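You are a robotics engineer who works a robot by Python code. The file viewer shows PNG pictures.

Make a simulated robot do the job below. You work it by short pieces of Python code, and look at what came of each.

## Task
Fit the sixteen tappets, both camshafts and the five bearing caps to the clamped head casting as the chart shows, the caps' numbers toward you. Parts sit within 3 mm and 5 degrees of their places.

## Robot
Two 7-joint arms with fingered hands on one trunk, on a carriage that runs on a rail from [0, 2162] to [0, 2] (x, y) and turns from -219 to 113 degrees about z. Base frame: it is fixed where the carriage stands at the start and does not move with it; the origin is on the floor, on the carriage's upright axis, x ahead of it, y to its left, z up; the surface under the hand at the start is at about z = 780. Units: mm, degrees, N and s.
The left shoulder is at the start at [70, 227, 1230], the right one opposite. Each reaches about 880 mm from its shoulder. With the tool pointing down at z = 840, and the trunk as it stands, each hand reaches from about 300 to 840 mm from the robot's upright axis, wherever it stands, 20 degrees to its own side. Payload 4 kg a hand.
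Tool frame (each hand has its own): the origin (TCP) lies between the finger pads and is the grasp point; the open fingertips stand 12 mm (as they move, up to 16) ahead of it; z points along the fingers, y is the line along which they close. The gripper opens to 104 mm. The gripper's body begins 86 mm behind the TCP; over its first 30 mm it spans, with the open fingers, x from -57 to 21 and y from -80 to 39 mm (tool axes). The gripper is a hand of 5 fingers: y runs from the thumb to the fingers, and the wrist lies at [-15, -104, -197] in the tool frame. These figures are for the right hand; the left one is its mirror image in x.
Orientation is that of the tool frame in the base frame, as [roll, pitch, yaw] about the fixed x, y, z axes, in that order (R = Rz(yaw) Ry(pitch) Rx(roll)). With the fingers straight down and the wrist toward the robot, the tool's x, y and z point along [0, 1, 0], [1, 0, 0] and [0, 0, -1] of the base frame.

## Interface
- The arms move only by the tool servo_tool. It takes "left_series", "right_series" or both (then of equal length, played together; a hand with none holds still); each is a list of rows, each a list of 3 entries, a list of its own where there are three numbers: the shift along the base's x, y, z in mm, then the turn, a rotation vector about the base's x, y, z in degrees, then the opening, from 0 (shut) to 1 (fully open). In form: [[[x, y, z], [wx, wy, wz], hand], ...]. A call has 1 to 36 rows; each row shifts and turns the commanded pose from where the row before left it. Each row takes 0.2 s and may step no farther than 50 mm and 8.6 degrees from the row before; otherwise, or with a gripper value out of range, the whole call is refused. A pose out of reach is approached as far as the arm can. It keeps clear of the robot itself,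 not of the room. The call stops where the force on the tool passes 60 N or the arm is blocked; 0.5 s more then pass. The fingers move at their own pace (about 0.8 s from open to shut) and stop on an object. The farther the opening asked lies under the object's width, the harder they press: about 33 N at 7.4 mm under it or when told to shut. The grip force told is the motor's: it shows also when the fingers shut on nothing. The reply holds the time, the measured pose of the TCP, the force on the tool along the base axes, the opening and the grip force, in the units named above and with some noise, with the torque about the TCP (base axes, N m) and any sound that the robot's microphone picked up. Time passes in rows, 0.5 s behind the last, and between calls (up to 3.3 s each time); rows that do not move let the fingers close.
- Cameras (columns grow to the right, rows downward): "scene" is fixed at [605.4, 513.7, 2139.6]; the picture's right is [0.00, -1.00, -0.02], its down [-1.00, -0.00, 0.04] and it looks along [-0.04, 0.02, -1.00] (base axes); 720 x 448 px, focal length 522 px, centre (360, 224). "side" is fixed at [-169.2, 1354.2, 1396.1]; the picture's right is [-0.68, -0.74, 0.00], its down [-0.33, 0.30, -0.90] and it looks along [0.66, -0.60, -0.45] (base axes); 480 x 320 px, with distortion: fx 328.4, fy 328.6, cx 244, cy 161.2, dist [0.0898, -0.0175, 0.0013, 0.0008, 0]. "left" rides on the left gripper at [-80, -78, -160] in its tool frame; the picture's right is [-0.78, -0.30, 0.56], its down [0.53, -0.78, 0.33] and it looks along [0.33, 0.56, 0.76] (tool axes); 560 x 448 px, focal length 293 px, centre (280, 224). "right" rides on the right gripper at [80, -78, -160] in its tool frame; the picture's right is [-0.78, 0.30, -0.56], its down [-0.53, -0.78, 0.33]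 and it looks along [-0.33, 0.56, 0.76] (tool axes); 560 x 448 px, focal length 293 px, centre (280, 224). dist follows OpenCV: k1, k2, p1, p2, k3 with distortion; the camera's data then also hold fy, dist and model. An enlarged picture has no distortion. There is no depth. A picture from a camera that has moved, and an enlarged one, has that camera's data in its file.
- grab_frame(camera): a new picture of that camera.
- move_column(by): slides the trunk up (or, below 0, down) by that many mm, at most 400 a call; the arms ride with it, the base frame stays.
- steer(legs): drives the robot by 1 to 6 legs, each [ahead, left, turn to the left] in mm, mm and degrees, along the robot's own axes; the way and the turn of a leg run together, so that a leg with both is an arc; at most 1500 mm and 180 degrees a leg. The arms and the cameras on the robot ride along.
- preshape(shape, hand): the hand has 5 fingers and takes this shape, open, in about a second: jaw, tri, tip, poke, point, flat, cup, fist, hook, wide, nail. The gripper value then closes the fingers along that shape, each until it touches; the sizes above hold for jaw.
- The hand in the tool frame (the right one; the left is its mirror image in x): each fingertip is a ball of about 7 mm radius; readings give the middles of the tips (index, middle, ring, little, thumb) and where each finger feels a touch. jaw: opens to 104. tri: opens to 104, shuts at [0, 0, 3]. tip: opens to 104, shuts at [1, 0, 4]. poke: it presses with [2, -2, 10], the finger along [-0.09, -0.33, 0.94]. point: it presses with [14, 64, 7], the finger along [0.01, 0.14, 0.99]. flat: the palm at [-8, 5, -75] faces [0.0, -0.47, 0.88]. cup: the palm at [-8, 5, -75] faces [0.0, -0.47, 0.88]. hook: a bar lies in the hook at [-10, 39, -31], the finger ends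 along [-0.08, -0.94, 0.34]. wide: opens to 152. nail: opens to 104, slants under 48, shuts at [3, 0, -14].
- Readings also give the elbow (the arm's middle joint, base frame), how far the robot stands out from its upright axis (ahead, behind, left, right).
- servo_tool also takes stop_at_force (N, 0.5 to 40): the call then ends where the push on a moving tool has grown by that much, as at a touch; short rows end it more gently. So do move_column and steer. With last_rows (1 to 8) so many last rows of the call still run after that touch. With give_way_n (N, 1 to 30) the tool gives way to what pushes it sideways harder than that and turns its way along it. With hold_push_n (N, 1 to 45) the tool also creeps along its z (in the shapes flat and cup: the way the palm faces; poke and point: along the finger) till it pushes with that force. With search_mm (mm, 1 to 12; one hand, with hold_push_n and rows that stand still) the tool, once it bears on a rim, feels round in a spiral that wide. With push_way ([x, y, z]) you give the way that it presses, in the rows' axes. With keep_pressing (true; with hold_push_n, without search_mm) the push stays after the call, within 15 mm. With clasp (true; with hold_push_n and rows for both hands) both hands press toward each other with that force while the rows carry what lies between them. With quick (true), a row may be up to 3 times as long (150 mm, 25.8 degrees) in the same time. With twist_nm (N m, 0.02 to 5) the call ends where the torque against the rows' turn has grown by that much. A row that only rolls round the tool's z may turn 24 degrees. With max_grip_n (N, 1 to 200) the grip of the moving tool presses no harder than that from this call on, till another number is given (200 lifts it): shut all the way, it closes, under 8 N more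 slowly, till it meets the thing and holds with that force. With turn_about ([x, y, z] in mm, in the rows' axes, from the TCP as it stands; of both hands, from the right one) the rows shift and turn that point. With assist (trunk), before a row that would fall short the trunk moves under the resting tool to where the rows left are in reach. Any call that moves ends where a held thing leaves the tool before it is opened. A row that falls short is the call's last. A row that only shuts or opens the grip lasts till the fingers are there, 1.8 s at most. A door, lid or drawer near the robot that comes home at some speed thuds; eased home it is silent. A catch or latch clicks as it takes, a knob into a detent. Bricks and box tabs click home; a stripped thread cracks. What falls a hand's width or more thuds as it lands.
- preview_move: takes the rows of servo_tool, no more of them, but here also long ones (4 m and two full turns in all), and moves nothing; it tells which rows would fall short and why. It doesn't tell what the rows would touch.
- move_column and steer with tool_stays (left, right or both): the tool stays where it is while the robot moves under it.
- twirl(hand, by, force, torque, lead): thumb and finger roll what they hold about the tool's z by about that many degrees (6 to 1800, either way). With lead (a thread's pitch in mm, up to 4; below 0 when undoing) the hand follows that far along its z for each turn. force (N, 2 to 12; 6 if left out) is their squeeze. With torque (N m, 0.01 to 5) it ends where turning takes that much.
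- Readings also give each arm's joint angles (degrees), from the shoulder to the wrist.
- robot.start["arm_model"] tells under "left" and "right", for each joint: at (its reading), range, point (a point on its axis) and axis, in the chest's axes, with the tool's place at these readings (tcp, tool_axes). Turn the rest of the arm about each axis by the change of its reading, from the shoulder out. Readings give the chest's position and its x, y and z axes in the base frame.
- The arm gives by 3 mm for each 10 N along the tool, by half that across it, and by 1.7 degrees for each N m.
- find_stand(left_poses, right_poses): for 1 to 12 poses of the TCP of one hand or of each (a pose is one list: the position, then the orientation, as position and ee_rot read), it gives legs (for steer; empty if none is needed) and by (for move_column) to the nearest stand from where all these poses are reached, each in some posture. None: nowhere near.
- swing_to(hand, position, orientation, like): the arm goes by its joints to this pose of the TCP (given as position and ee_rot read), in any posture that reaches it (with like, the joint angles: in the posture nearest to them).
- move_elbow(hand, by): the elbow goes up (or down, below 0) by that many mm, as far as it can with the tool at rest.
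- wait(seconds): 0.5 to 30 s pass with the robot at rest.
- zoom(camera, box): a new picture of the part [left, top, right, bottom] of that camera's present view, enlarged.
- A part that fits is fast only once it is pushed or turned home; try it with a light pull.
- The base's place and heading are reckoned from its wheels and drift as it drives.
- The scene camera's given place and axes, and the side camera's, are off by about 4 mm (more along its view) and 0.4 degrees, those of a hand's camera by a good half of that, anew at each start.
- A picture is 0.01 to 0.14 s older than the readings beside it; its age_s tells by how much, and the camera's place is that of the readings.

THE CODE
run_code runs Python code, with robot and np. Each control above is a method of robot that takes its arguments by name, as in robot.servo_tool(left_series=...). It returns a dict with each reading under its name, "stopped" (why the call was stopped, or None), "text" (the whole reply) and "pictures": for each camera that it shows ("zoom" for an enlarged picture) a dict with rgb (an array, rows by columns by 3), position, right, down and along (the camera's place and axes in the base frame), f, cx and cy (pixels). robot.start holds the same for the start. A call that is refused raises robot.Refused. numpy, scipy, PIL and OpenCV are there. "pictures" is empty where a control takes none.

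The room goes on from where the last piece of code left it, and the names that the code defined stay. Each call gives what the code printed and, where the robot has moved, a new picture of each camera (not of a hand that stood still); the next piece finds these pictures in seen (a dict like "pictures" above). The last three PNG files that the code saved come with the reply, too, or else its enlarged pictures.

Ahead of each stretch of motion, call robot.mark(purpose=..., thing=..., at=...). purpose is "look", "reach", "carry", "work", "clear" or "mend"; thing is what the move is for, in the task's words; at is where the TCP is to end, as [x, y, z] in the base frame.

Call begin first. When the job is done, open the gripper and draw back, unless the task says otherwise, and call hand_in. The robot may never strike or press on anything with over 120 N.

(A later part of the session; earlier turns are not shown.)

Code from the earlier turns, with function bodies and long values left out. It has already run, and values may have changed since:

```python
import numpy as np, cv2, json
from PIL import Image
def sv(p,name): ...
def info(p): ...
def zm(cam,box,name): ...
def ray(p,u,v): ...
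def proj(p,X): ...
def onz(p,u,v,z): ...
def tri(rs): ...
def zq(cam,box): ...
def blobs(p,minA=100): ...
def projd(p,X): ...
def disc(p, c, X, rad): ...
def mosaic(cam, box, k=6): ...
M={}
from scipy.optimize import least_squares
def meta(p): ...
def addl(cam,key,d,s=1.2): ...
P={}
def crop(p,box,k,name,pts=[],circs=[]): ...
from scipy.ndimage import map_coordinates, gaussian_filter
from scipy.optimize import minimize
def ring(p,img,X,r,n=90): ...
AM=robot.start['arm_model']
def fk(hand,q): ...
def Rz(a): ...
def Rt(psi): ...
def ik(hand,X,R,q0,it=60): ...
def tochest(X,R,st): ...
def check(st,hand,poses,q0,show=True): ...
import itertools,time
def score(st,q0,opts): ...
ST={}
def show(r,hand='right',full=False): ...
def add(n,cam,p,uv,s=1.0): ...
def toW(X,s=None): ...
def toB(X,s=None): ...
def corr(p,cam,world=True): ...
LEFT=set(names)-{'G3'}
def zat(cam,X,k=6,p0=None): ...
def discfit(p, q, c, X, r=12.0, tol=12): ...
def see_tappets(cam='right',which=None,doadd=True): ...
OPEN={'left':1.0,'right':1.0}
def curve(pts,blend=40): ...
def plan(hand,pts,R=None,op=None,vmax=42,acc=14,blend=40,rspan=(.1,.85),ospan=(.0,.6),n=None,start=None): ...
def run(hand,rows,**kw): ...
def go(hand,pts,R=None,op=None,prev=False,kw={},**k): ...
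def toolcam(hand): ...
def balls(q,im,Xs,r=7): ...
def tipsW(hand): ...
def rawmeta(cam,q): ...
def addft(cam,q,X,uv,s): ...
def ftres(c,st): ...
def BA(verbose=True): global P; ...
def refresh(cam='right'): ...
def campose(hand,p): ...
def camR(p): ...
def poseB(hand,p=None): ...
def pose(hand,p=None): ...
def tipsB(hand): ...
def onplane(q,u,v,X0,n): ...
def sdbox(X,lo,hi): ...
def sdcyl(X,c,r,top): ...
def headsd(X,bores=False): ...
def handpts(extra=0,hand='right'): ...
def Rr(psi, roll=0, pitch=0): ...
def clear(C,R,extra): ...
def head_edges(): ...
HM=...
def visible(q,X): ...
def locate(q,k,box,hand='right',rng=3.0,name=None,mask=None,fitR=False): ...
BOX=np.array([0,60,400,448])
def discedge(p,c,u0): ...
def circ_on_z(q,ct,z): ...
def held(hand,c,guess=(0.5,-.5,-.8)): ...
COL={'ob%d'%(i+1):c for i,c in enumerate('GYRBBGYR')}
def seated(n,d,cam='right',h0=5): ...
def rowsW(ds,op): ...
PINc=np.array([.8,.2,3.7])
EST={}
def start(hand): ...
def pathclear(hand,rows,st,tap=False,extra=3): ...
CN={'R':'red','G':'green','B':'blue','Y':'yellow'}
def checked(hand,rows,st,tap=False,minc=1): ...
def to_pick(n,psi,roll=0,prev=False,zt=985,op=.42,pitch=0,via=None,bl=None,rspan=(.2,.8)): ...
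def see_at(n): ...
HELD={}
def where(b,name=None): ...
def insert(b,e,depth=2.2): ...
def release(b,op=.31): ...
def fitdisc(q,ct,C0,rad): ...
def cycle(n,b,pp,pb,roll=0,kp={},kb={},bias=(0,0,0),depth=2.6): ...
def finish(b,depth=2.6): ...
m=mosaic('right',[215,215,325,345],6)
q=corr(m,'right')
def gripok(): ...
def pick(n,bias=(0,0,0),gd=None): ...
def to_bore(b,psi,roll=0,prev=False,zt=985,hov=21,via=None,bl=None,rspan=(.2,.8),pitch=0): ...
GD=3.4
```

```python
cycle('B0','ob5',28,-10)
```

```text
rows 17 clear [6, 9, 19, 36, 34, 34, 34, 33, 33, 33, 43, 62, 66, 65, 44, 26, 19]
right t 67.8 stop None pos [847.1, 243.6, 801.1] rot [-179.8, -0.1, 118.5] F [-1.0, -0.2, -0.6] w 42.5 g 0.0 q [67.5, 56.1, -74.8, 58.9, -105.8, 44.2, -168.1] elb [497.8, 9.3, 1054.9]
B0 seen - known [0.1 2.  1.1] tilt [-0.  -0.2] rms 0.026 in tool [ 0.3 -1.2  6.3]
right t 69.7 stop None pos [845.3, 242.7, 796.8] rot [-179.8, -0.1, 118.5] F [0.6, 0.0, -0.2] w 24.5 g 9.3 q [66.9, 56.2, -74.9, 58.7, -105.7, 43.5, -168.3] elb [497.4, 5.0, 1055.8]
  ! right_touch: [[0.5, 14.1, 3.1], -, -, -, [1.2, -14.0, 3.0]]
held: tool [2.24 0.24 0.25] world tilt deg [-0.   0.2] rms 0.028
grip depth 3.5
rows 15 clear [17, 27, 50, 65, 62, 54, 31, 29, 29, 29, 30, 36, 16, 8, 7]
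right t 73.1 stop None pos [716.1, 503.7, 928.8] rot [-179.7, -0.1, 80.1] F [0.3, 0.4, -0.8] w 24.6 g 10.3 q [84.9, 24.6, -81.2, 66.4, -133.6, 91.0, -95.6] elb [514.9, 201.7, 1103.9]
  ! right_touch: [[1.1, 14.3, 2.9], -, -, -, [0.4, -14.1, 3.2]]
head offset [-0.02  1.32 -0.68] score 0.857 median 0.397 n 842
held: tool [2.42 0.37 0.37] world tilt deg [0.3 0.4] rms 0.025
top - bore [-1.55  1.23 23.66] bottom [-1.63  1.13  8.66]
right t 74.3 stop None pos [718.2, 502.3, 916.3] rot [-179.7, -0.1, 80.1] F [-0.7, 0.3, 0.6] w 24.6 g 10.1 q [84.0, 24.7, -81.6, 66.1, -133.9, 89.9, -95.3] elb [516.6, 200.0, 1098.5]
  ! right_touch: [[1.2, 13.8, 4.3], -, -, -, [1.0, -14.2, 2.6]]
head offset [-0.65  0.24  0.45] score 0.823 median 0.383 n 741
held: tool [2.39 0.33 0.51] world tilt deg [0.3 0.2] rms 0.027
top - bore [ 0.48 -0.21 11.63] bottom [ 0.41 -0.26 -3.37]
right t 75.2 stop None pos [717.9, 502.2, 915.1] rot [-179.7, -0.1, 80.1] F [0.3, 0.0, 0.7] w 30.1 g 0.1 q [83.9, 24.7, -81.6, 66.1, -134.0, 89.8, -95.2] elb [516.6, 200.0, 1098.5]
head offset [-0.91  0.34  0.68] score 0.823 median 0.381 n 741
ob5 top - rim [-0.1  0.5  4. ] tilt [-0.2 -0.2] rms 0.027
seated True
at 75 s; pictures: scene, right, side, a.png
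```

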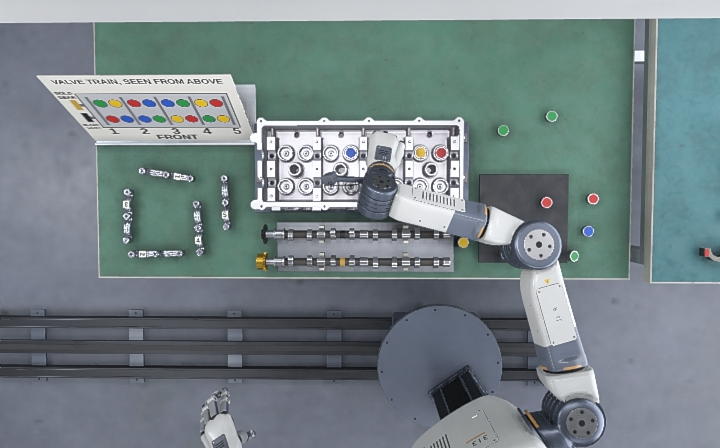

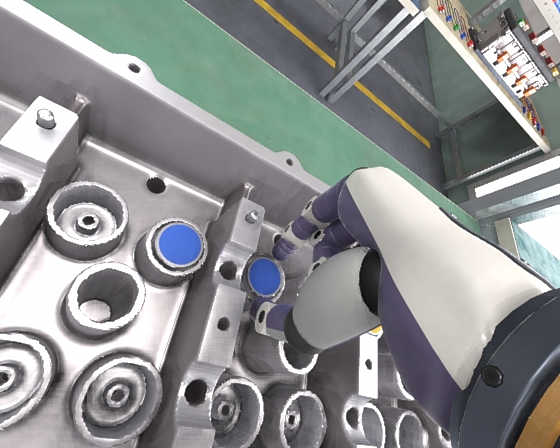

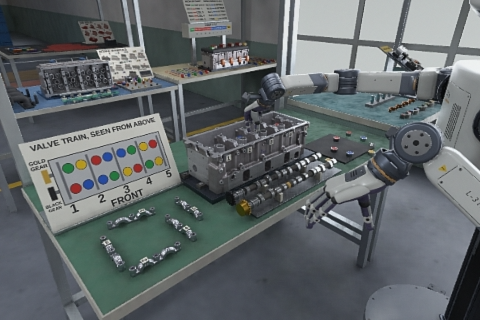

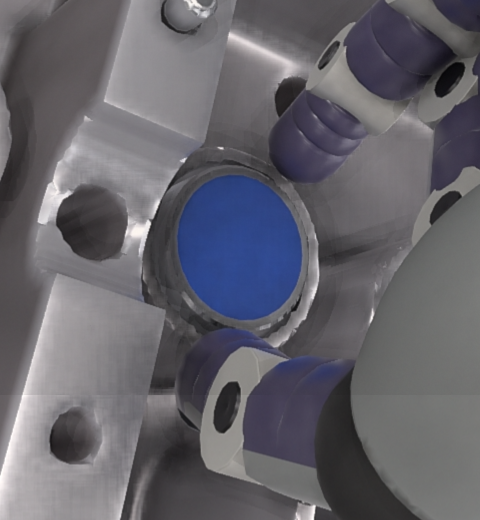

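```python
for n in('of4','of5'):
    C=P[n]+[0,0,9.3];print(n,'rows psi, cols roll',list(range(-40,41,5)))
    for psi in range(-45,46,5):
        if abs(psi)<15: continue
        print(psi,' '.join('%5.1f'%min(clear(C,Rr(psi,roll),3)[0],clear(C,Rr(psi,roll),0)[0]) for roll in range(-40,41,5)))
def reach(st,n,psi,roll,hand='right',q0=None,z=10):
    R=Rr(psi,roll);X=P[n]+[0,0,z if n[0]=='o' else 0];x,r=tochest(X,R,st);q,e,pts=ik(hand,x,r,q0 or [80,60,-85,90,-125,65,-110],50);rg=np.array(AM[hand]['range']);mg=np.minimum(q-rg[:,0],rg[:,1]-q)
    return '%s(%d,%d): e%.0f m%.0f j%d q%s elb%s'%(n,psi,roll,e,mg.min(),mg.argmin()+1,q.round().astype(int).tolist(),(Rz(st[1])@pts[3]+[0,st[0],st[2]]).round().astype(int).tolist())
A_=(266,34.7,1131)
for a in[('of8',-25,30),('of6',-25,30),('of4',-25,30),('of7',25,-28),('of5',25,-28),('of3',25,-28),('of1',25,-28),('G0',0,30),('G0',-20,30),('G0',0,-28),('G1',0,-28),('G1',20,-28),('G1',10,30),('R1',-20,30),('R1',0,30),('R1',0,-28),('B2',0,-28),('R2',0,30),('R2',0,-28)]: print(reach(A_,*a))
```

```text
of4 rows psi, cols roll [-40, -35, -30, -25, -20, -15, -10, -5, 0, 5, 10, 15, 20, 25, 30, 35, 40]
-45 -14.9 -14.2 -13.6 -13.1 -12.7 -12.4 -12.0 -11.3 -10.5  -9.7  -9.0  -8.3  -7.5  -6.8  -6.2  -5.5  -4.9
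-40 -14.4 -13.8 -13.1 -12.4 -11.7 -10.9 -10.1  -9.3  -8.5  -7.7  -6.8  -6.0  -5.3  -4.5  -3.8  -3.1  -2.4
-35 -12.7 -12.0 -11.3 -10.5  -9.7  -8.9  -8.0  -7.2  -6.3  -5.4  -4.5  -3.7  -2.9  -2.0  -1.3  -0.5   0.2
-30 -11.3 -10.4  -9.6  -9.0  -8.4  -7.6  -6.5  -5.3  -4.1  -3.0  -2.1  -1.2  -0.3   0.5   1.4   2.1   2.6
-25 -11.3 -10.4  -9.4  -8.2  -6.9  -5.5  -4.2  -2.9  -1.6  -0.5   0.4   1.1   1.7   2.4   3.0   3.6   3.4
-20 -10.3  -9.6  -8.8  -7.5  -6.1  -4.9  -4.0  -3.2  -2.5  -1.7  -1.0  -0.3   0.2   0.7   1.2   1.7   1.1
-15  -9.5  -8.9  -8.4  -7.3  -6.1  -5.0  -4.4  -3.9  -3.3  -2.7  -2.2  -1.6  -1.1  -0.7  -0.4   0.0  -0.7
15  -8.6  -7.3  -5.9  -4.4  -2.9  -2.5  -3.0  -3.6  -4.1  -4.6  -5.1  -5.6  -6.1  -6.7  -7.9  -8.7  -9.3
20 -10.8  -9.6  -8.2  -6.6  -5.1  -4.3  -4.6  -4.9  -5.2  -5.6  -6.0  -6.4  -6.8  -7.1  -8.3  -9.3 -10.0
25 -11.0 -10.0  -9.2  -8.2  -7.0  -5.6  -5.8  -6.0  -6.2  -6.5  -6.7  -6.9  -7.1  -7.3  -8.4  -9.6 -10.5
30 -11.5 -10.6  -9.7  -8.7  -7.8  -7.0  -6.6  -6.7  -6.7  -6.7  -6.8  -6.8  -6.8  -6.8  -8.2  -9.6 -10.7
35 -13.2 -12.3 -11.4 -10.5  -9.5  -8.5  -7.5  -6.7  -6.6  -6.5  -6.3  -6.2  -6.0  -6.1  -7.9  -9.3 -10.6
40 -13.5 -12.7 -12.0 -11.4 -10.8 -10.4  -9.4  -8.4  -7.4  -6.4  -5.5  -5.1  -4.9  -5.3  -7.2  -8.8 -10.2
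45 -13.5 -12.7 -12.0 -11.4 -10.8 -10.4 -10.1 -10.0  -9.3  -8.4  -7.5  -6.6  -5.8  -5.1  -6.2  -7.9  -9.5
of5 rows psi, cols roll [-40, -35, -30, -25, -20, -15, -10, -5, 0, 5, 10, 15, 20, 25, 30, 35, 40]
-45 -14.4 -13.6 -12.5 -10.4  -5.9  -6.6  -7.5  -8.4  -9.3  -9.9 -10.1 -10.3 -10.7 -11.2 -11.8 -12.4 -13.2
-40 -13.3 -12.3 -10.5  -7.4  -5.0  -5.2  -5.5  -6.4  -7.4  -8.4  -9.4 -10.3 -10.7 -11.2 -11.8 -12.4 -13.2
-35 -12.4 -10.0  -8.7  -6.9  -6.1  -6.3  -6.5  -6.6  -6.8  -6.9  -7.5  -8.5  -9.5 -10.5 -11.5 -12.4 -13.2
-30 -11.3 -10.2  -9.1  -7.4  -7.1  -7.1  -7.0  -7.0  -6.9  -6.9  -6.9  -6.9  -7.6  -8.7  -9.7 -10.6 -11.5
-25 -11.0 -10.1  -9.1  -7.6  -7.5  -7.3  -7.0  -6.8  -6.6  -6.4  -6.1  -5.9  -6.8  -8.1  -9.0  -9.8 -10.8
-20 -10.4  -9.7  -8.9  -7.6  -7.2  -6.9  -6.5  -6.1  -5.7  -5.3  -4.9  -4.6  -5.0  -6.5  -8.1  -9.6 -10.8
-15  -9.6  -9.1  -8.5  -7.4  -6.4  -5.9  -5.4  -5.0  -4.5  -4.0  -3.5  -2.9  -2.8  -4.3  -5.9  -7.3  -8.6
15  -3.3  -0.0  -0.4  -0.7  -1.1  -1.5  -2.1  -2.6  -3.2  -3.8  -4.3  -4.9  -5.7  -6.8  -8.1  -8.8  -9.4
20  -3.0   1.2   1.2   0.7   0.2  -0.3  -0.8  -1.6  -2.3  -3.1  -3.8  -4.5  -5.6  -7.0  -8.4  -9.4 -10.1
25  -3.3   0.9   3.0   2.4   1.8   1.1   0.3  -1.0  -2.3  -3.6  -4.9  -6.2  -7.5  -8.8  -9.8 -10.6 -11.5
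30  -3.5   0.6   1.3   0.5  -0.3  -1.2  -2.4  -3.5  -4.7  -5.9  -7.0  -8.0  -8.6  -9.1  -9.8 -10.6 -11.5
35  -3.7  -0.6  -1.3  -2.1  -2.9  -3.8  -4.8  -5.8  -6.8  -7.5  -8.0  -8.9  -9.7 -10.5 -11.3 -12.0 -12.7
40  -5.0  -3.1  -3.8  -4.5  -5.3  -6.2  -7.0  -7.7  -8.5  -9.3 -10.1 -10.9 -11.7 -12.4 -13.2 -13.9 -14.5
45  -6.4  -5.6  -6.2  -6.9  -7.6  -8.3  -9.0  -9.8 -10.5 -11.3 -12.0 -12.2 -12.6 -12.9 -13.4 -14.0 -14.6
of8(-25,30): e0 m11 j6 q[106, 26, -123, 80, -100, 104, -83] elb[512, 182, 1206]
of6(-25,30): e0 m9 j6 q[99, 8, -119, 54, -99, 106, -91] elb[480, 286, 1175]
of4(-25,30): e21 m6 j6 q[97, 0, -111, 45, -105, 109, -92] elb[371, 406, 1109]
of7(25,-28): e0 m38 j4 q[75, 66, -80, 106, -114, 45, -114] elb[482, -42, 1095]
of5(25,-28): e0 m45 j5 q[80, 49, -84, 95, -119, 48, -106] elb[517, 53, 1092]
of3(25,-28): e0 m46 j5 q[84, 31, -89, 78, -118, 47, -104] elb[523, 159, 1101]
of1(25,-28): e0 m34 j2 q[86, 11, -92, 51, -110, 43, -112] elb[487, 277, 1107]
G0(0,30): e0 m25 j5 q[79, 66, -103, 73, -139, 64, -126] elb[484, -41, 1097]
G0(-20,30): e0 m33 j5 q[81, 57, -106, 61, -131, 75, -116] elb[505, 8, 1095]
G0(0,-28): e0 m2 j7 q[34, 78, -51, 63, -68, 29, -170] elb[421, -117, 1067]
G1(0,-28): e0 m52 j7 q[60, 77, -82, 82, -108, 23, -120] elb[441, -100, 1085]
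G1(20,-28): e21 m1 j7 q[29, 66, -32, 68, -83, 43, -171] elb[432, -81, 1011]
G1(10,30): e0 m23 j5 q[83, 58, -107, 83, -141, 69, -121] elb[503, 1, 1100]
R1(-20,30): e0 m20 j5 q[51, 94, -83, 114, -144, 84, -98] elb[379, -160, 1135]
R1(0,30): e0 m10 j5 q[46, 101, -83, 119, -154, 67, -105] elb[353, -174, 1163]
R1(0,-28): e0 m34 j2 q[7, 113, -76, 99, -107, -26, -110] elb[360, -147, 1247]
B2(0,-28): e0 m27 j2 q[44, 120, -106, 113, -111, -16, -123] elb[268, -191, 1239]
R2(0,30): e0 m13 j5 q[62, 84, -91, 124, -151, 89, -104] elb[415, -129, 1106]
R2(0,-28): e0 m28 j4 q[77, 111, -113, 116, -134, 15, -100] elb[287, -204, 1146]
at 75 s; pictures: none, as the robot has not moved
```

```python
def marg(st,n,opts,hand='right',q0=None):
    best=(-99,None)
    for psi,roll in opts:
        R=Rr(psi,roll);X=P[n]+[0,0,10 if n[0]=='o' else 0];x,r=tochest(X,R,st);q,e,pts=ik(hand,x,r,q0 or [80,60,-85,90,-125,65,-110],36);rg=np.array(AM[hand]['range']);mg=min(np.minimum(q-rg[:,0],rg[:,1]-q).min(),abs(q[5]) if q[5]>0 else 0)
        best=max(best,(round(float(mg if e<2 else -e/10)),psi))
    return best
for n in('Y1','Y2','Y3','R3','R2','R1','B3','B2','G1'):
    print('A',n,[(roll,marg(A_,n,[(p,roll) for p in(-45,-30,-15,0,15)])) for roll in(-28,0,25)])
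res=[]
for st in itertools.product([480,540,600,660],[10,20,30,40],[1131]):
    s={n:marg(st,n,[o])[0] for n,o in[('of2',(-25,25)),('of4',(-25,25)),('ob1',(-10,0)),('of1',(25,-28)),('of3',(25,-28)),('G3',(0,3))]}
    s['B2+']=marg(st,'B2',[(p,25) for p in(-45,-30,-15)]);s['B3-']=marg(st,'B3',[(p,-28) for p in(-45,-30,-15,0)]);s['Y3']=marg(st,'Y3',[(p,0) for p in(-45,-30,-15)]);s['R3-']=marg(st,'R3',[(p,-28) for p in(-45,-30,-15,0)])
    print(st,s)
```

```text
A Y1 [(-28, (9, -45)), (0, (19, -15)), (25, (19, 15))]
A Y2 [(-28, (8, -45)), (0, (12, -30)), (25, (13, 15))]
A Y3 [(-28, (4, 15)), (0, (-6, 15)), (25, (0, -30))]
A R3 [(-28, (14, 15)), (0, (12, -30)), (25, (13, 0))]
A R2 [(-28, (14, 0)), (0, (22, 15)), (25, (21, -15))]
A R1 [(-28, (13, -30)), (0, (26, -45)), (25, (25, -30))]
A B3 [(-28, (6, 15)), (0, (4, -45)), (25, (5, -45))]
A B2 [(-28, (14, -15)), (0, (20, 15)), (25, (18, -45))]
A G1 [(-28, (27, -15)), (0, (39, 15)), (25, (33, -15))]
(480, 10, 1131) {'of2': -17, 'of4': 15, 'ob1': -4, 'of1': 32, 'of3': 45, 'G3': 23, 'B2+': (24, -45), 'B3-': (10, 0), 'Y3': (11, -45), 'R3-': (19, -15)}
(480, 20, 1131) {'of2': 7, 'of4': 14, 'ob1': 18, 'of1': 46, 'of3': 45, 'G3': 14, 'B2+': (26, -45), 'B3-': (16, -15), 'Y3': (9, -15), 'R3-': (15, -15)}
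(480, 30, 1131) {'of2': 11, 'of4': 12, 'ob1': 36, 'of1': 46, 'of3': 42, 'G3': 6, 'B2+': (29, -45), 'B3-': (10, -15), 'Y3': (6, -15), 'R3-': (18, -15)}
(480, 40, 1131) {'of2': 10, 'of4': 9, 'ob1': 32, 'of1': 44, 'of3': 34, 'G3': 0, 'B2+': (27, -45), 'B3-': (0, 0), 'Y3': (1, -45), 'R3-': (9, -15)}
(540, 10, 1131) {'of2': 3, 'of4': 16, 'ob1': 12, 'of1': 42, 'of3': 40, 'G3': 10, 'B2+': (25, -45), 'B3-': (14, -15), 'Y3': (18, -15), 'R3-': (16, -15)}
(540, 20, 1131) {'of2': 13, 'of4': 14, 'ob1': 32, 'of1': 46, 'of3': 45, 'G3': 0, 'B2+': (28, -45), 'B3-': (15, -30), 'Y3': (19, -15), 'R3-': (10, -15)}
(540, 30, 1131) {'of2': 12, 'of4': 12, 'ob1': 34, 'of1': 46, 'of3': 38, 'G3': 0, 'B2+': (31, -45), 'B3-': (4, -30), 'Y3': (8, -45), 'R3-': (17, -30)}
(540, 40, 1131) {'of2': 10, 'of4': 7, 'ob1': 30, 'of1': 38, 'of3': 31, 'G3': 0, 'B2+': (27, -45), 'B3-': (0, 0), 'Y3': (0, -45), 'R3-': (3, -30)}
(600, 10, 1131) {'of2': 15, 'of4': 17, 'ob1': 26, 'of1': 44, 'of3': 33, 'G3': -8, 'B2+': (27, -45), 'B3-': (19, -30), 'Y3': (24, -15), 'R3-': (20, -30)}
(600, 20, 1131) {'of2': 14, 'of4': 14, 'ob1': 38, 'of1': 45, 'of3': 37, 'G3': -11, 'B2+': (31, -45), 'B3-': (16, -30), 'Y3': (19, -30), 'R3-': (18, -30)}
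(600, 30, 1131) {'of2': 12, 'of4': 10, 'ob1': 34, 'of1': 41, 'of3': 36, 'G3': 0, 'B2+': (36, -45), 'B3-': (7, -30), 'Y3': (10, -45), 'R3-': (13, -30)}
(600, 40, 1131) {'of2': 9, 'of4': 5, 'ob1': 30, 'of1': 34, 'of3': 30, 'G3': 0, 'B2+': (28, -45), 'B3-': (0, 0), 'Y3': (-1, -15), 'R3-': (4, -30)}
(660, 10, 1131) {'of2': 16, 'of4': 18, 'ob1': 36, 'of1': 38, 'of3': 24, 'G3': -14, 'B2+': (31, -30), 'B3-': (12, -45), 'Y3': (28, -30), 'R3-': (13, -45)}
(660, 20, 1131) {'of2': 14, 'of4': 14, 'ob1': 37, 'of1': 44, 'of3': 27, 'G3': -16, 'B2+': (37, -45), 'B3-': (17, -45), 'Y3': (23, -45), 'R3-': (17, -45)}
(660, 30, 1131) {'of2': 11, 'of4': 9, 'ob1': 33, 'of1': 38, 'of3': 27, 'G3': 0, 'B2+': (38, -45), 'B3-': (3, -45), 'Y3': (11, -45), 'R3-': (14, -45)}
(660, 40, 1131) {'of2': 7, 'of4': 3, 'ob1': 30, 'of1': 31, 'of3': 22, 'G3': -1, 'B2+': (27, -45), 'B3-': (0, 0), 'Y3': (2, -30), 'R3-': (3, -45)}
at 75 s; pictures: none, as the robot has not moved
```

```python
if to_pick('G1',-10,-28):
    x,rms,Xt,R,p=see_at('G1');sv(p,'a.png')
    m=mosaic('side',[300,85,370,155],6);Image.fromarray(cv2.resize(m['rgb'],None,fx=2,fy=2,interpolation=cv2.INTER_CUBIC)).save('b.png')
```

```text
rows 16 clear [4, 8, 24, 42, 39, 36, 34, 33, 38, 63, 89, 105, 113, 114, 111, 108]
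right t 78.8 stop None pos [785.8, 174.6, 801.5] rot [179.9, -27.9, 80.3] F [0.7, -0.7, 0.1] w 43.4 g 0.1 q [55.8, 78.2, -76.7, 87.3, -128.1, 30.6, -94.3] elb [440.3, -101.1, 1083.1]
G1 seen - known [-0.6  0.8  0.7] tilt [-0.  -0.1] rms 0.024 in tool [-0.4 -0.2  7.4]
at 79 s; pictures: scene, right, side, a.png, b.png
```

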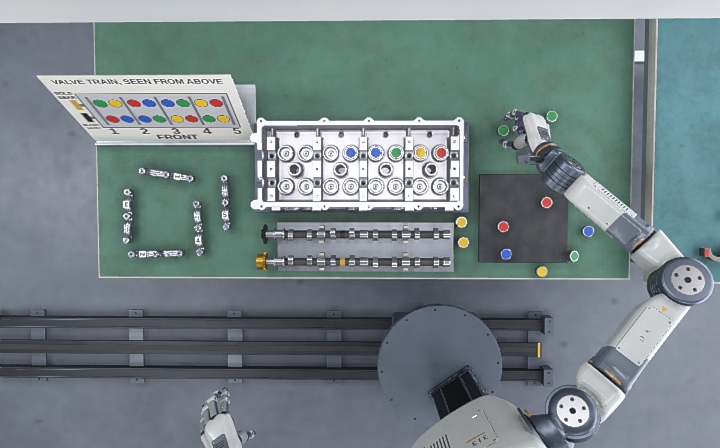

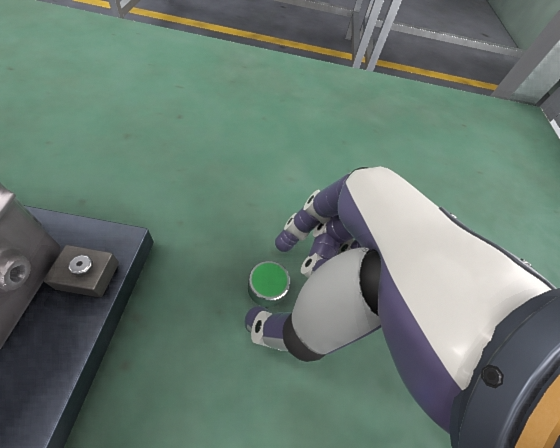

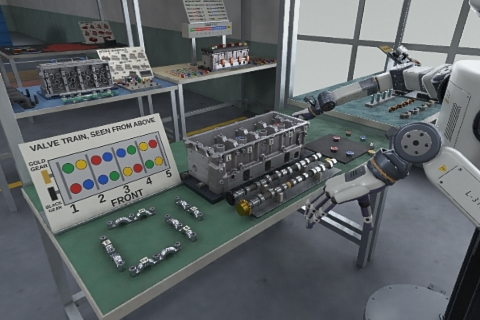

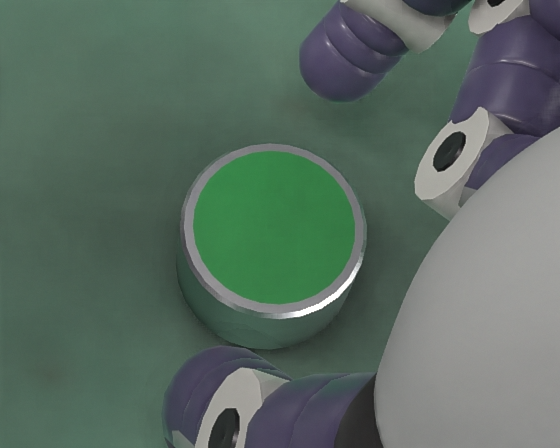

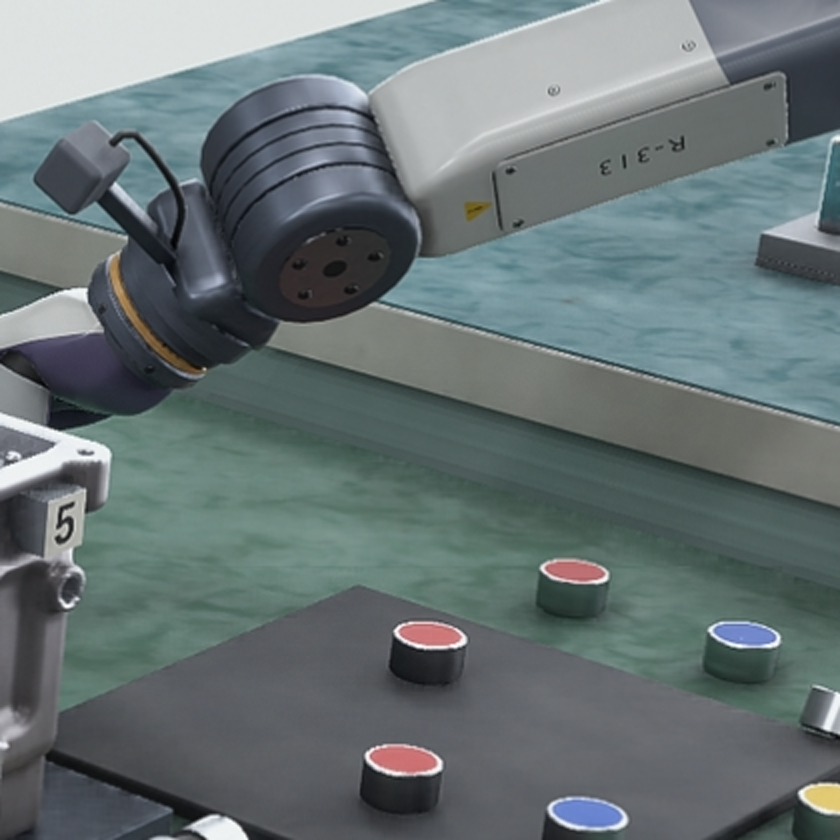

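```python
def to_bore(b,psi,roll=0,prev=False,zt=985,hov=21,via=None,bl=None,rspan=(.2,.8),pitch=0):
    R=Rr(psi,roll,pitch);X0,Rc=start('right');G=P[b]+[0,0,hov]-R@HELD['t']
    if b[1]=='f': G=G+[1,0,3]
    rows=plan('right',[[X0[0],X0[1],zt]]+(via or [])+[[G[0],G[1],zt],G],R,None,blend=[(120,bl or min(90,max(25,240-X0[1])))]+[40]*len(via or [])+[(45,38) if b[1]=='b' else (40,26)],rspan=rspan,start=(X0,Rc))
    if not checked('right',rows,(X0,Rc),True,1) or prev: return False
    robot.mark(purpose='carry',thing=CN[COL[b]]+' tappet',at=(G-[0,0,8 if b[1]=='b' else 11]).round().tolist())
    r=run('right',rows);return r['stopped'] is None and gripok()
if pick('G1') and to_bore('of7',25,-28): e=where('of7','a.png')
```

```text
G1 seen - known [-0.6  0.8  0.6] tilt [-0.  -0.1] rms 0.025 in tool [-0.4 -0.1  7.4]
right t 80.7 stop None pos [785.6, 177.1, 795.0] rot [179.9, -27.7, 80.3] F [0.3, 0.4, 0.7] w 24.8 g 10.1 q [55.2, 77.6, -76.8, 86.8, -129.3, 30.1, -93.3] elb [438.5, -101.5, 1079.7]
  ! right_touch: [[0.5, 13.5, 3.5], -, -, -, [0.2, -14.5, 2.2]]
held: tool [ 1.78  0.5  -0.33] world tilt deg [ 0.5 -0.2] rms 0.028
grip depth 4.0
rows 14 clear [104, 108, 108, 106, 98, 83, 57, 35, 25, 25, 40, 14, 2, 2]
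right t 84.2 stop None pos [640.3, 397.8, 928.4] rot [-179.7, -28.3, 115.3] F [-0.5, 0.1, -0.4] w 23.1 g 10.1 q [69.9, 66.2, -71.2, 105.9, -111.9, 49.2, -117.5] elb [480.9, -42.7, 1086.7]
  ! right_touch: [[-0.1, 14.0, 3.3], -, -, -, [-0.1, -14.1, 3.3]]
head offset [1.36 2.39 1.24] score 0.896 median 0.381 n 1282
held: tool [1.87 0.87 0.52] world tilt deg [ 0.8 -0.7] rms 0.028
top - bore [-0.13 -0.1  23.09] bottom [-0.35  0.09  8.09]
at 84 s; pictures: scene, right, side, a.png
```

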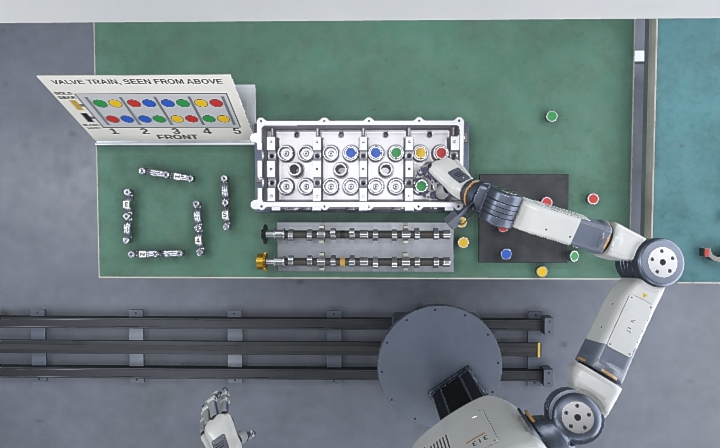

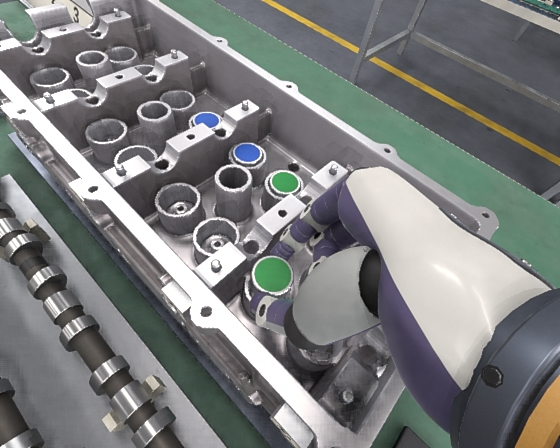

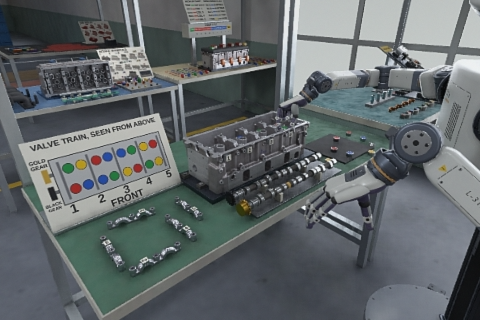

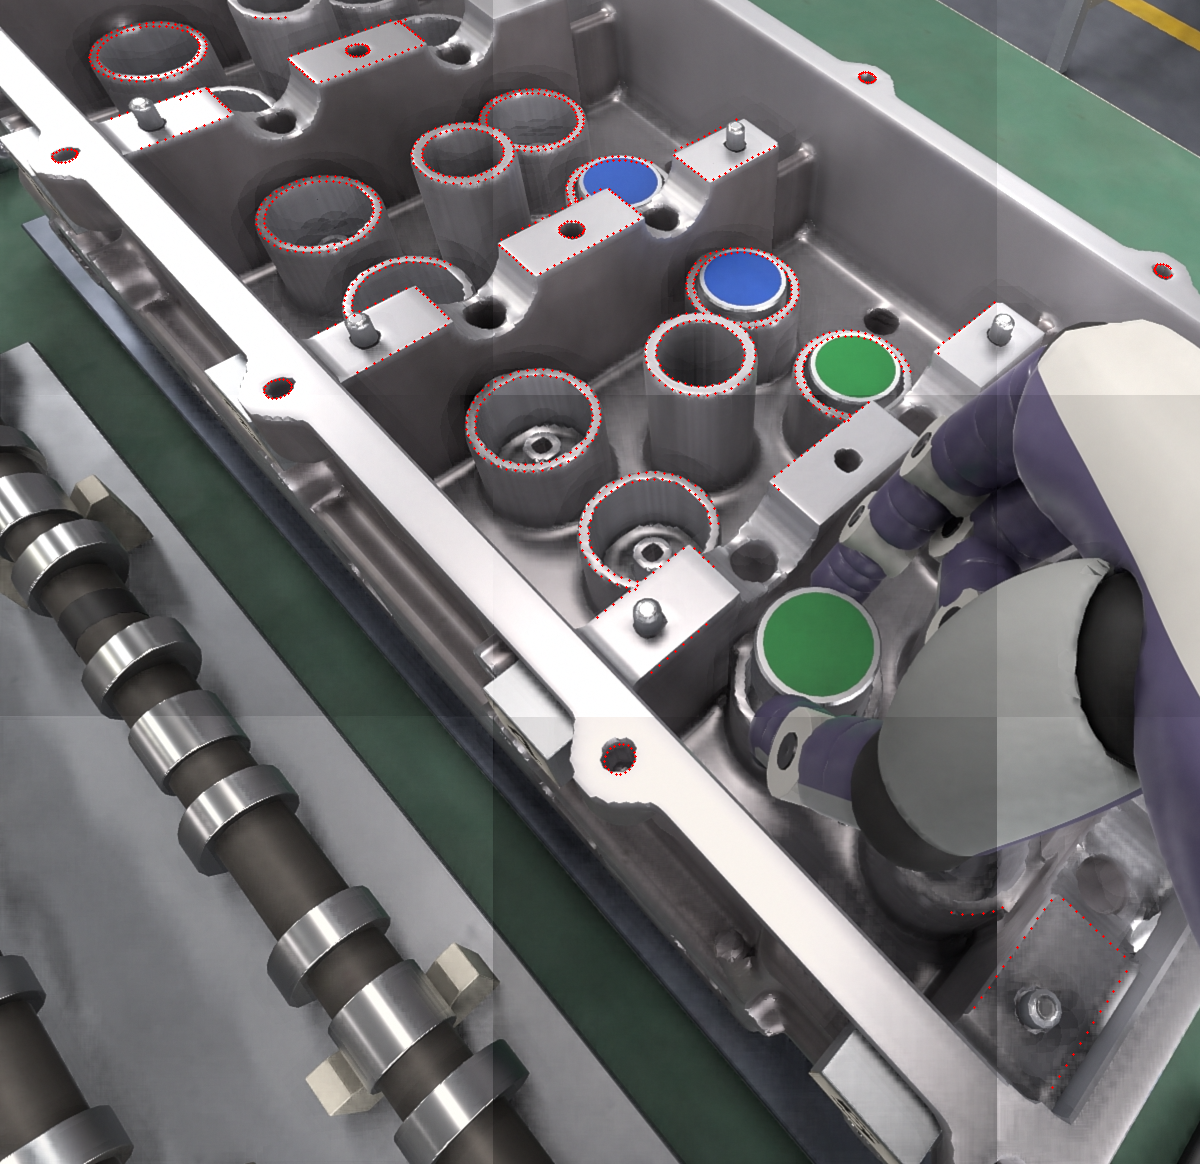

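```python
m=mosaic('right',[0,150,230,448],4);q=corr(m,'right');q['position']=q['position']-HELD['d'];M['r_f7']=q
e=insert('of7',e,2.6)
if e[2]<-1.1: print(release('of7'))
```

```text
right t 85.5 stop None pos [641.3, 397.4, 919.3] rot [-179.8, -28.3, 115.4] F [-0.4, 0.5, 1.4] w 23.1 g 10.0 q [68.9, 66.1, -71.5, 105.4, -112.6, 48.0, -117.5] elb [482.3, -45.5, 1077.6]
  ! right_touch: [[0.2, 13.9, 3.8], -, -, -, [0.1, -13.7, 3.4]]
head offset [-1.05  1.65  0.5 ] score 0.895 median 0.44 n 1183
held: tool [2.37 0.86 0.73] world tilt deg [-0.5  1.7] rms 0.026
top - bore [ 1.14  0.16 14.48] bottom [ 1.27 -0.28 -0.52]
at 86 s; pictures: scene, right, side, 701_zoom.png, 702_zoom.png, 704_zoom.png
```

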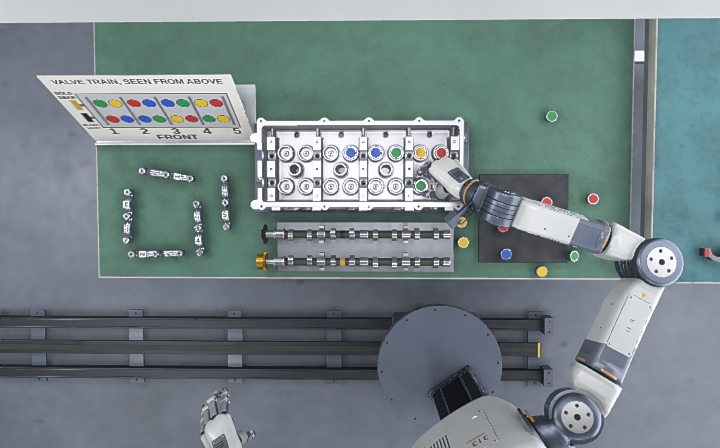

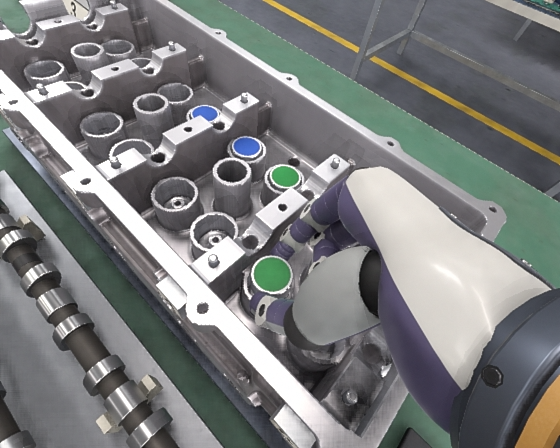

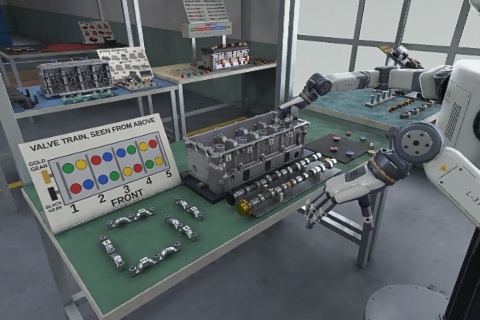

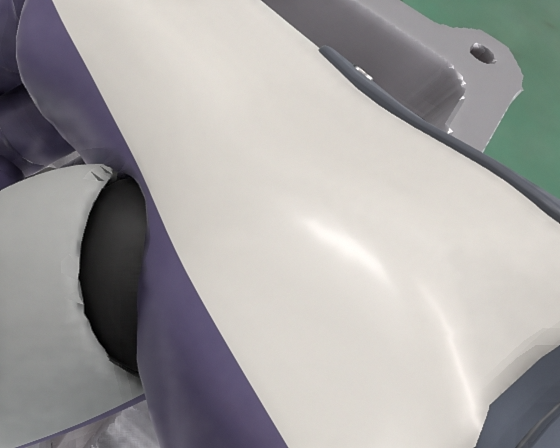

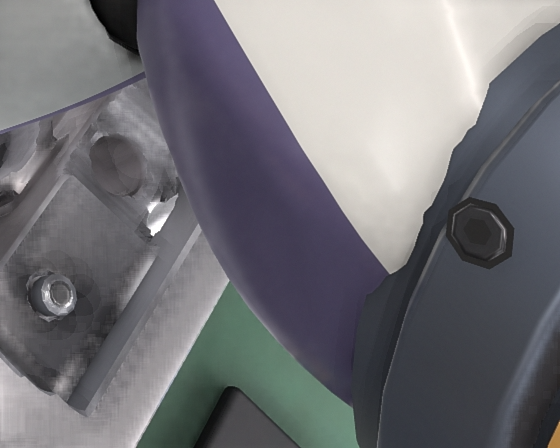

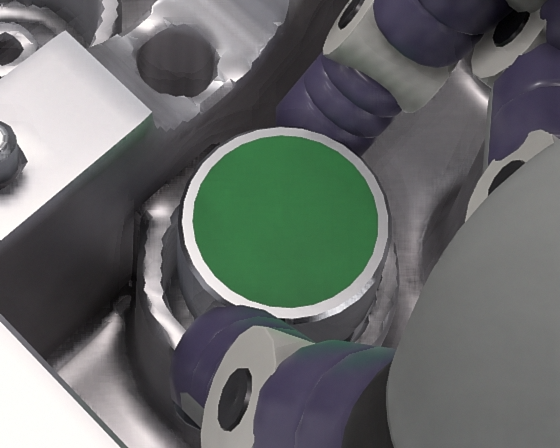

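```python
def slide(b,e,dz=.8):
    r=run('right',rowsW([[-e[0]*.6,-e[1]*.6,0.3],[-e[0]*.5,-e[1]*.5,-.3],[0,0,-dz]],.1),stop_at_force=4)
    return where(b)
e=slide('of7',e)
if e[2]<-1.1: print(release('of7'))
```

```text
right t 86.5 stop None pos [640.4, 399.3, 915.7] rot [-179.7, -28.4, 115.3] F [0.2, 0.0, -0.2] w 23.1 g 9.6 q [68.7, 65.9, -71.6, 105.4, -113.0, 47.9, -117.2] elb [481.5, -41.3, 1078.9]
  ! right_touch: [[0.5, 13.6, 4.2], -, -, -, [-1.5, -14.1, 2.7]]
head offset [-1.01  1.31 -0.52] score 0.897 median 0.456 n 1143
held: tool [1.61 0.85 0.57] world tilt deg [ 0.4 -0.7] rms 0.024
top - bore [ 0.9   0.12 12.2 ] bottom [ 0.8  0.3 -2.8]
right t 87.9 stop None pos [640.4, 399.4, 915.6] rot [-179.6, -28.3, 115.4] F [0.5, -0.8, -0.2] w 31.9 g 0.1 q [68.7, 65.9, -71.6, 105.4, -112.9, 47.9, -117.2] elb [481.5, -41.3, 1078.9]
head offset [-1.03  1.24 -0.44] score 0.896 median 0.457 n 1143
of7 top - rim [0.6 0.6 2.5] tilt [0.2 0.1] rms 0.026
True
at 88 s; pictures: scene, right, side, a.png
```

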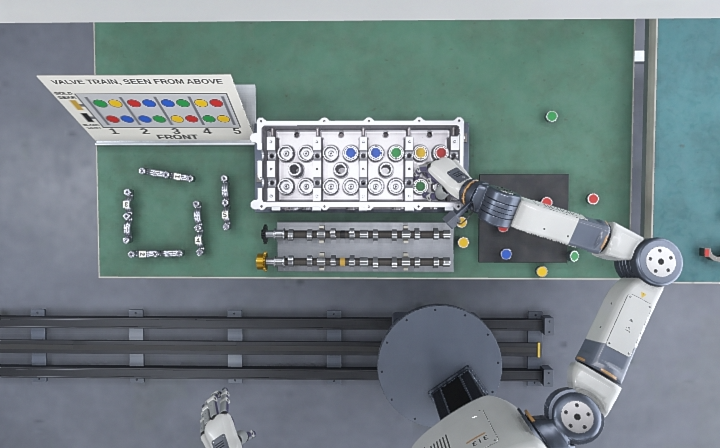

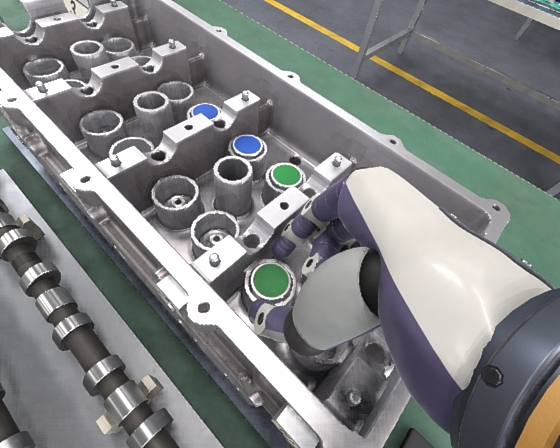

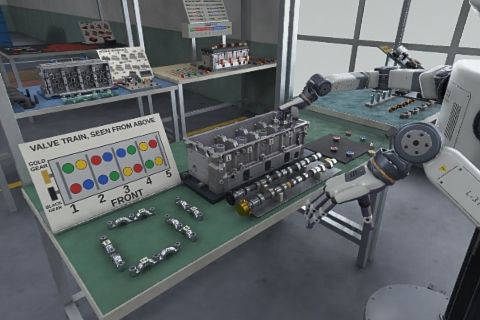

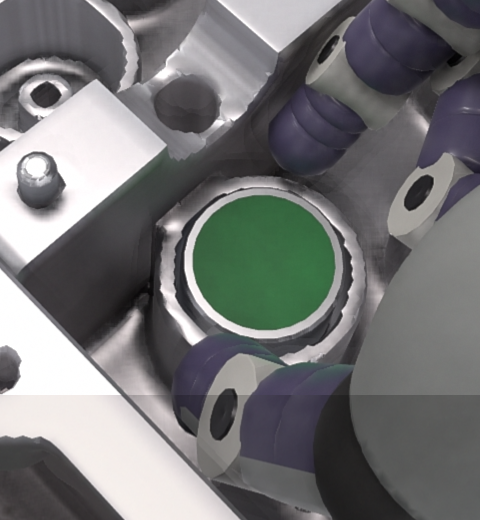

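```python
def locate(q,k,box,hand='right',rng=3.0,name=None,mask=None,near=None,sig=75):
    g=gaussian_filter(np.log(cv2.cvtColor(q['rgb'],cv2.COLOR_RGB2GRAY).astype(np.float32)+40),1.3);gy,gx=np.gradient(g)
    E=head_edges();X,N=E[:,:3],E[:,3:];front=(X-q['position'])@q['along']>30;U=proj(q,X);H,W=g.shape
    u1=U/k+box[:2];hm=HM.copy() if mask is None else np.array(mask,np.float32)
    if hand=='left' and mask is None: hm[:,0]=560-hm[:,0]
    ok=front&(U[:,0]>25)&(U[:,0]<W-25)&(U[:,1]>25)&(U[:,1]<H-25)&np.array([cv2.pointPolygonTest(hm,(float(a),float(b)),False)<0 for a,b in u1])&visible(q,X)
    X,N=X[ok],N[ok];Tn=np.cross(N,[0,0,1]);t=proj(q,X+.1*Tn)-proj(q,X);t/=np.linalg.norm(t,axis=1)[:,None];n=np.stack([-t[:,1],t[:,0]],1)
    c0=pose(hand)[0] if near is None else np.array(near);w=np.exp(-((X-c0)[:,:2]**2).sum(1)/2/sig**2)+.03
    def sc_(d,w=None,rv=None):
        Y=X+d if rv is None else X+d+np.cross(np.radians(rv),X-q['position'])-np.cross(np.radians(rv),c0-q['position'])
        U=proj(q,Y)-.5;a=map_coordinates(gx,[U[:,1],U[:,0]],order=1)*n[:,0]+map_coordinates(gy,[U[:,1],U[:,0]],order=1)*n[:,1]
        return np.average(np.tanh(np.abs(a)/.05),weights=w)
    gr=np.arange(-rng,rng+.01,.5);c=sorted(((sc_(np.array([a,b,z])),a,b,z) for a in gr for b in gr for z in(-2,-1,0,1,2)),reverse=True)
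    best=None
    for cc in c[:4]:
        x0=np.array(cc[1:]);s=minimize(lambda d:-sc_(d),x0,method='Nelder-Mead',options=dict(initial_simplex=np.vstack([x0,x0+.4*np.eye(3)]),xatol=.02,fatol=1e-4))
        if best is None or s.fun<best.fun:best=s
    x0=np.r_[best.x,0,0,0];s=minimize(lambda x:-sc_(x[:3],w,x[3:])+.002*((x[3:]/.1)**2).sum(),x0,method='Nelder-Mead',options=dict(initial_simplex=np.vstack([x0,x0+np.diag([.3,.3,.3,.1,.1,.1])]),xatol=.01,fatol=1e-5,maxfev=1500));d=s.x[:3]
    print('head offset',d.round(2),'(plain',best.x.round(2),') rot',s.x[3:].round(2),'score',round(-best.fun,3),'n',len(X))
    if name:
        im=q['rgb'].copy()
        for u in proj(q,X+d): cv2.circle(im,(int(u[0]),int(u[1])),1,(255,0,0),-1)
        Image.fromarray(im).save(name)
    return d
m=mosaic('right',BOX,3);q=corr(m,'right');d=locate(q,3,BOX,rng=4);seated('of7',d);seated('ob6',d);EST['right']=pose('right')[0]-d
def finish(b,depth=2.6):
    e=where(b)
    if e is None or np.hypot(*e[:2])>3.5 or np.hypot(*np.degrees(HELD['tilt']))>3.5: return print('stop at hover')
    e=insert(b,e,depth)
    if e[2]>-1.1 and .5<np.hypot(*e[:2])<2.5: e=slide(b,e)
    if e[2]>-1.1: return print('not in')
    ok=release(b);print('seated',ok);return ok
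if to_pick('R1',-25,25) and pick('R1') and to_bore('of6',-25,25): e=where('of6','a.png')
```

```text
head offset [-0.88  1.27 -0.56] (plain [-1.03  1.23 -0.44] ) rot [0.   0.07 0.03] score 0.896 n 1143
of7 top - rim [0.5 0.6 2.5] tilt [0.1 0. ] rms 0.025
ob6 top - rim [1.3 0.9 2.2] tilt [0.2 0. ] rms 0.023
rows 22 clear [2, 2, 10, 27, 34, 34, 34, 52, 81, 114, 148, 182, 213, 212, 208, 199, 187, 177, 170, 167, 167, 167]
right t 92.7 stop None pos [609.6, -50.4, 801.1] rot [179.8, 25.3, 65.2] F [0.5, -0.2, 0.8] w 42.3 g 0.0 q [55.4, 96.1, -84.7, 114.8, -140.7, 83.0, -94.5] elb [369.9, -165.0, 1135.9]
R1 seen - known [-0.8 -1.6 -0.7] tilt [-0.1 -0.2] rms 0.03 in tool [0.5 2.4 7.4]
right t 94.8 stop None pos [613.3, -53.5, 794.7] rot [179.7, 25.3, 65.1] F [0.1, 0.4, -0.1] w 22.0 g 4.6 q [54.8, 95.7, -85.2, 113.8, -141.1, 82.0, -94.2] elb [371.8, -162.4, 1137.4]
  ! right_touch: [[1.2, 12.1, 4.1], -, -, -, [0.2, -14.1, 3.0]]
held: tool [ 0.13 -0.48  0.44] world tilt deg [0.2 0.2] rms 0.029
grip depth 3.2
at 95 s; pictures: scene, right, side, 751_zoom.png, 757_zoom.png, 759_zoom.png
```

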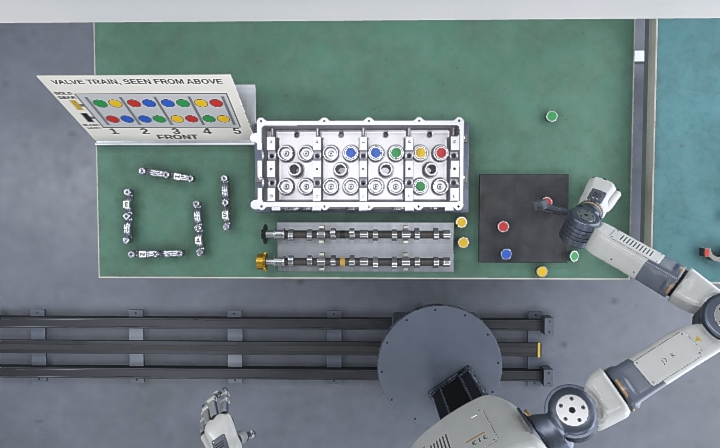

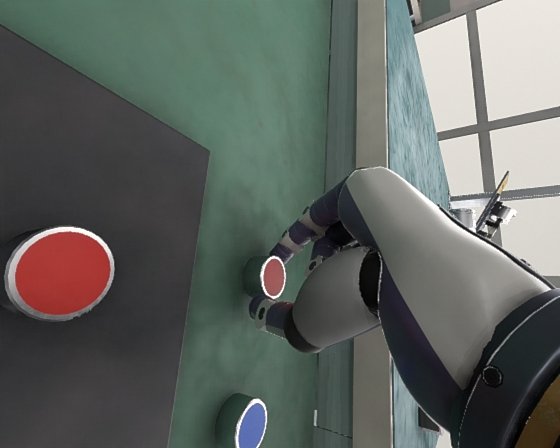

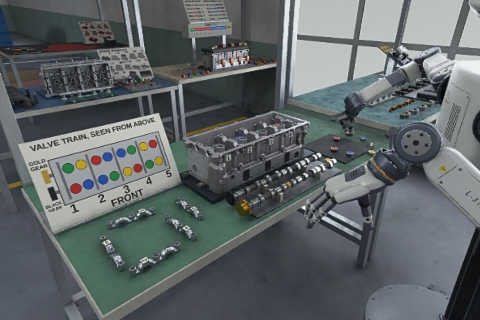

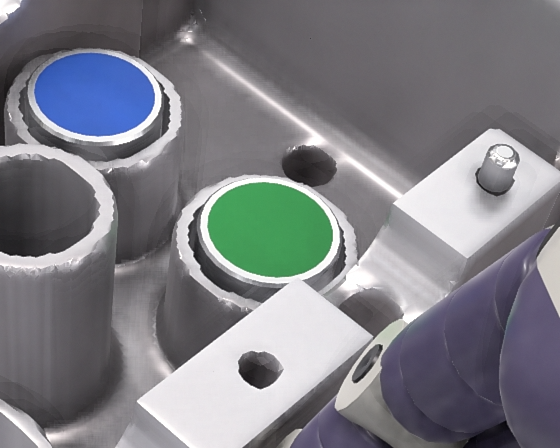

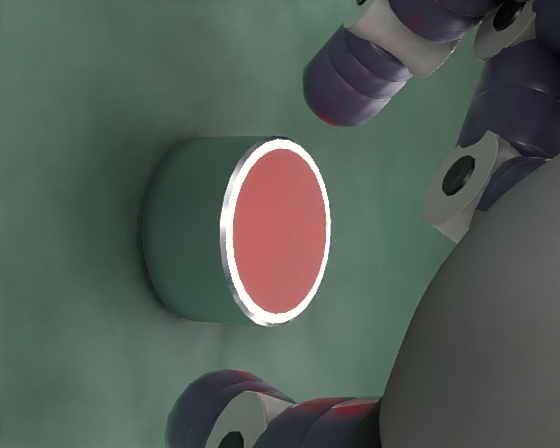

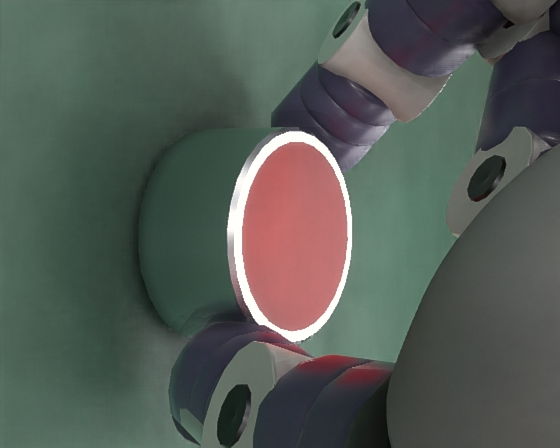

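```python
def gripok():
    t=ST.get('right_touch')
    return bool(t) and t[0] is not None and t[4] is not None and 23<t[0][1]-t[4][1]<32 and ST['right_grasp_force']>3
def scene_disc(b,ztop):
    X=P[b]+[0,0,ztop];p=zat('scene',X,6);q=corr(p,'scene');u=proj(q,X)
    im=cv2.resize(p['rgb'][int(u[1])-110:int(u[1])+110,int(u[0])-110:int(u[0])+110],None,fx=3,fy=3,interpolation=cv2.INTER_CUBIC);Image.fromarray(im).save('sc.png')
    for off in([0,0],[15,0],[-15,0],[0,15],[0,-15],[22,0],[-22,0]):
        ct=discedge(p,COL[b],u+off)
        if ct is not None and len(ct)>20: break
    else: print('scene: hidden');return None
    Y=np.array([onz(q,*a,X[2])[:2] for a in ct]);best=None
    for dx in np.arange(-4,4.1,.25):
        for dy in np.arange(-4,4.1,.25):
            r_=np.linalg.norm(Y-X[:2]-[dx,dy],axis=1)-12.08;s=(np.abs(r_)<.3).sum()-2*(r_>.6).sum()
            if best is None or s>best[0]:best=(s,dx,dy)
    c=X[:2]+best[1:];k=np.abs(np.linalg.norm(Y-c,axis=1)-12.08)<.45
    c=least_squares(lambda c:np.linalg.norm(Y[k]-c,axis=1)-12.08,c).x;a=np.arctan2(*(Y[k]-c).T);cov=len(set((np.degrees(a)//15).astype(int)))*15
    print('scene: top - bore',(c-X[:2]).round(2),'arc',cov);return c-X[:2],cov
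if to_bore('of6',-25,25):
    e=where('of6','a.png');scene_disc('of6',e[2]+15)
```

```text
rows 20 clear [167, 167, 168, 173, 182, 187, 172, 153, 142, 136, 100, 67, 35, 25, 28, 35, 34, 15, 2, 2]
right t 100.3 stop None pos [640.9, 456.7, 928.2] rot [-179.8, 25.0, 65.2] F [-0.3, -0.3, -1.3] w 22.2 g 4.6 q [102.8, 12.0, -119.5, 60.7, -97.5, 103.4, -86.2] elb [488.4, 266.7, 1195.0]
  ! right_touch: [[0.9, 12.5, 3.9], -, -, -, [0.9, -15.0, 3.3]]
head offset [-1.49 -0.21  0.44] (plain [-1.51 -0.21  0.48] ) rot [ 0.03 -0.03  0.01] score 0.772 n 731
held: tool [ 1.16  0.12 -0.06] world tilt deg [1.3 0.8] rms 0.03
top - bore [ 2.53  1.23 22.74] bottom [2.19 1.03 7.74]
scene: hidden
at 100 s; pictures: scene, right, side, a.png, sc.png
```

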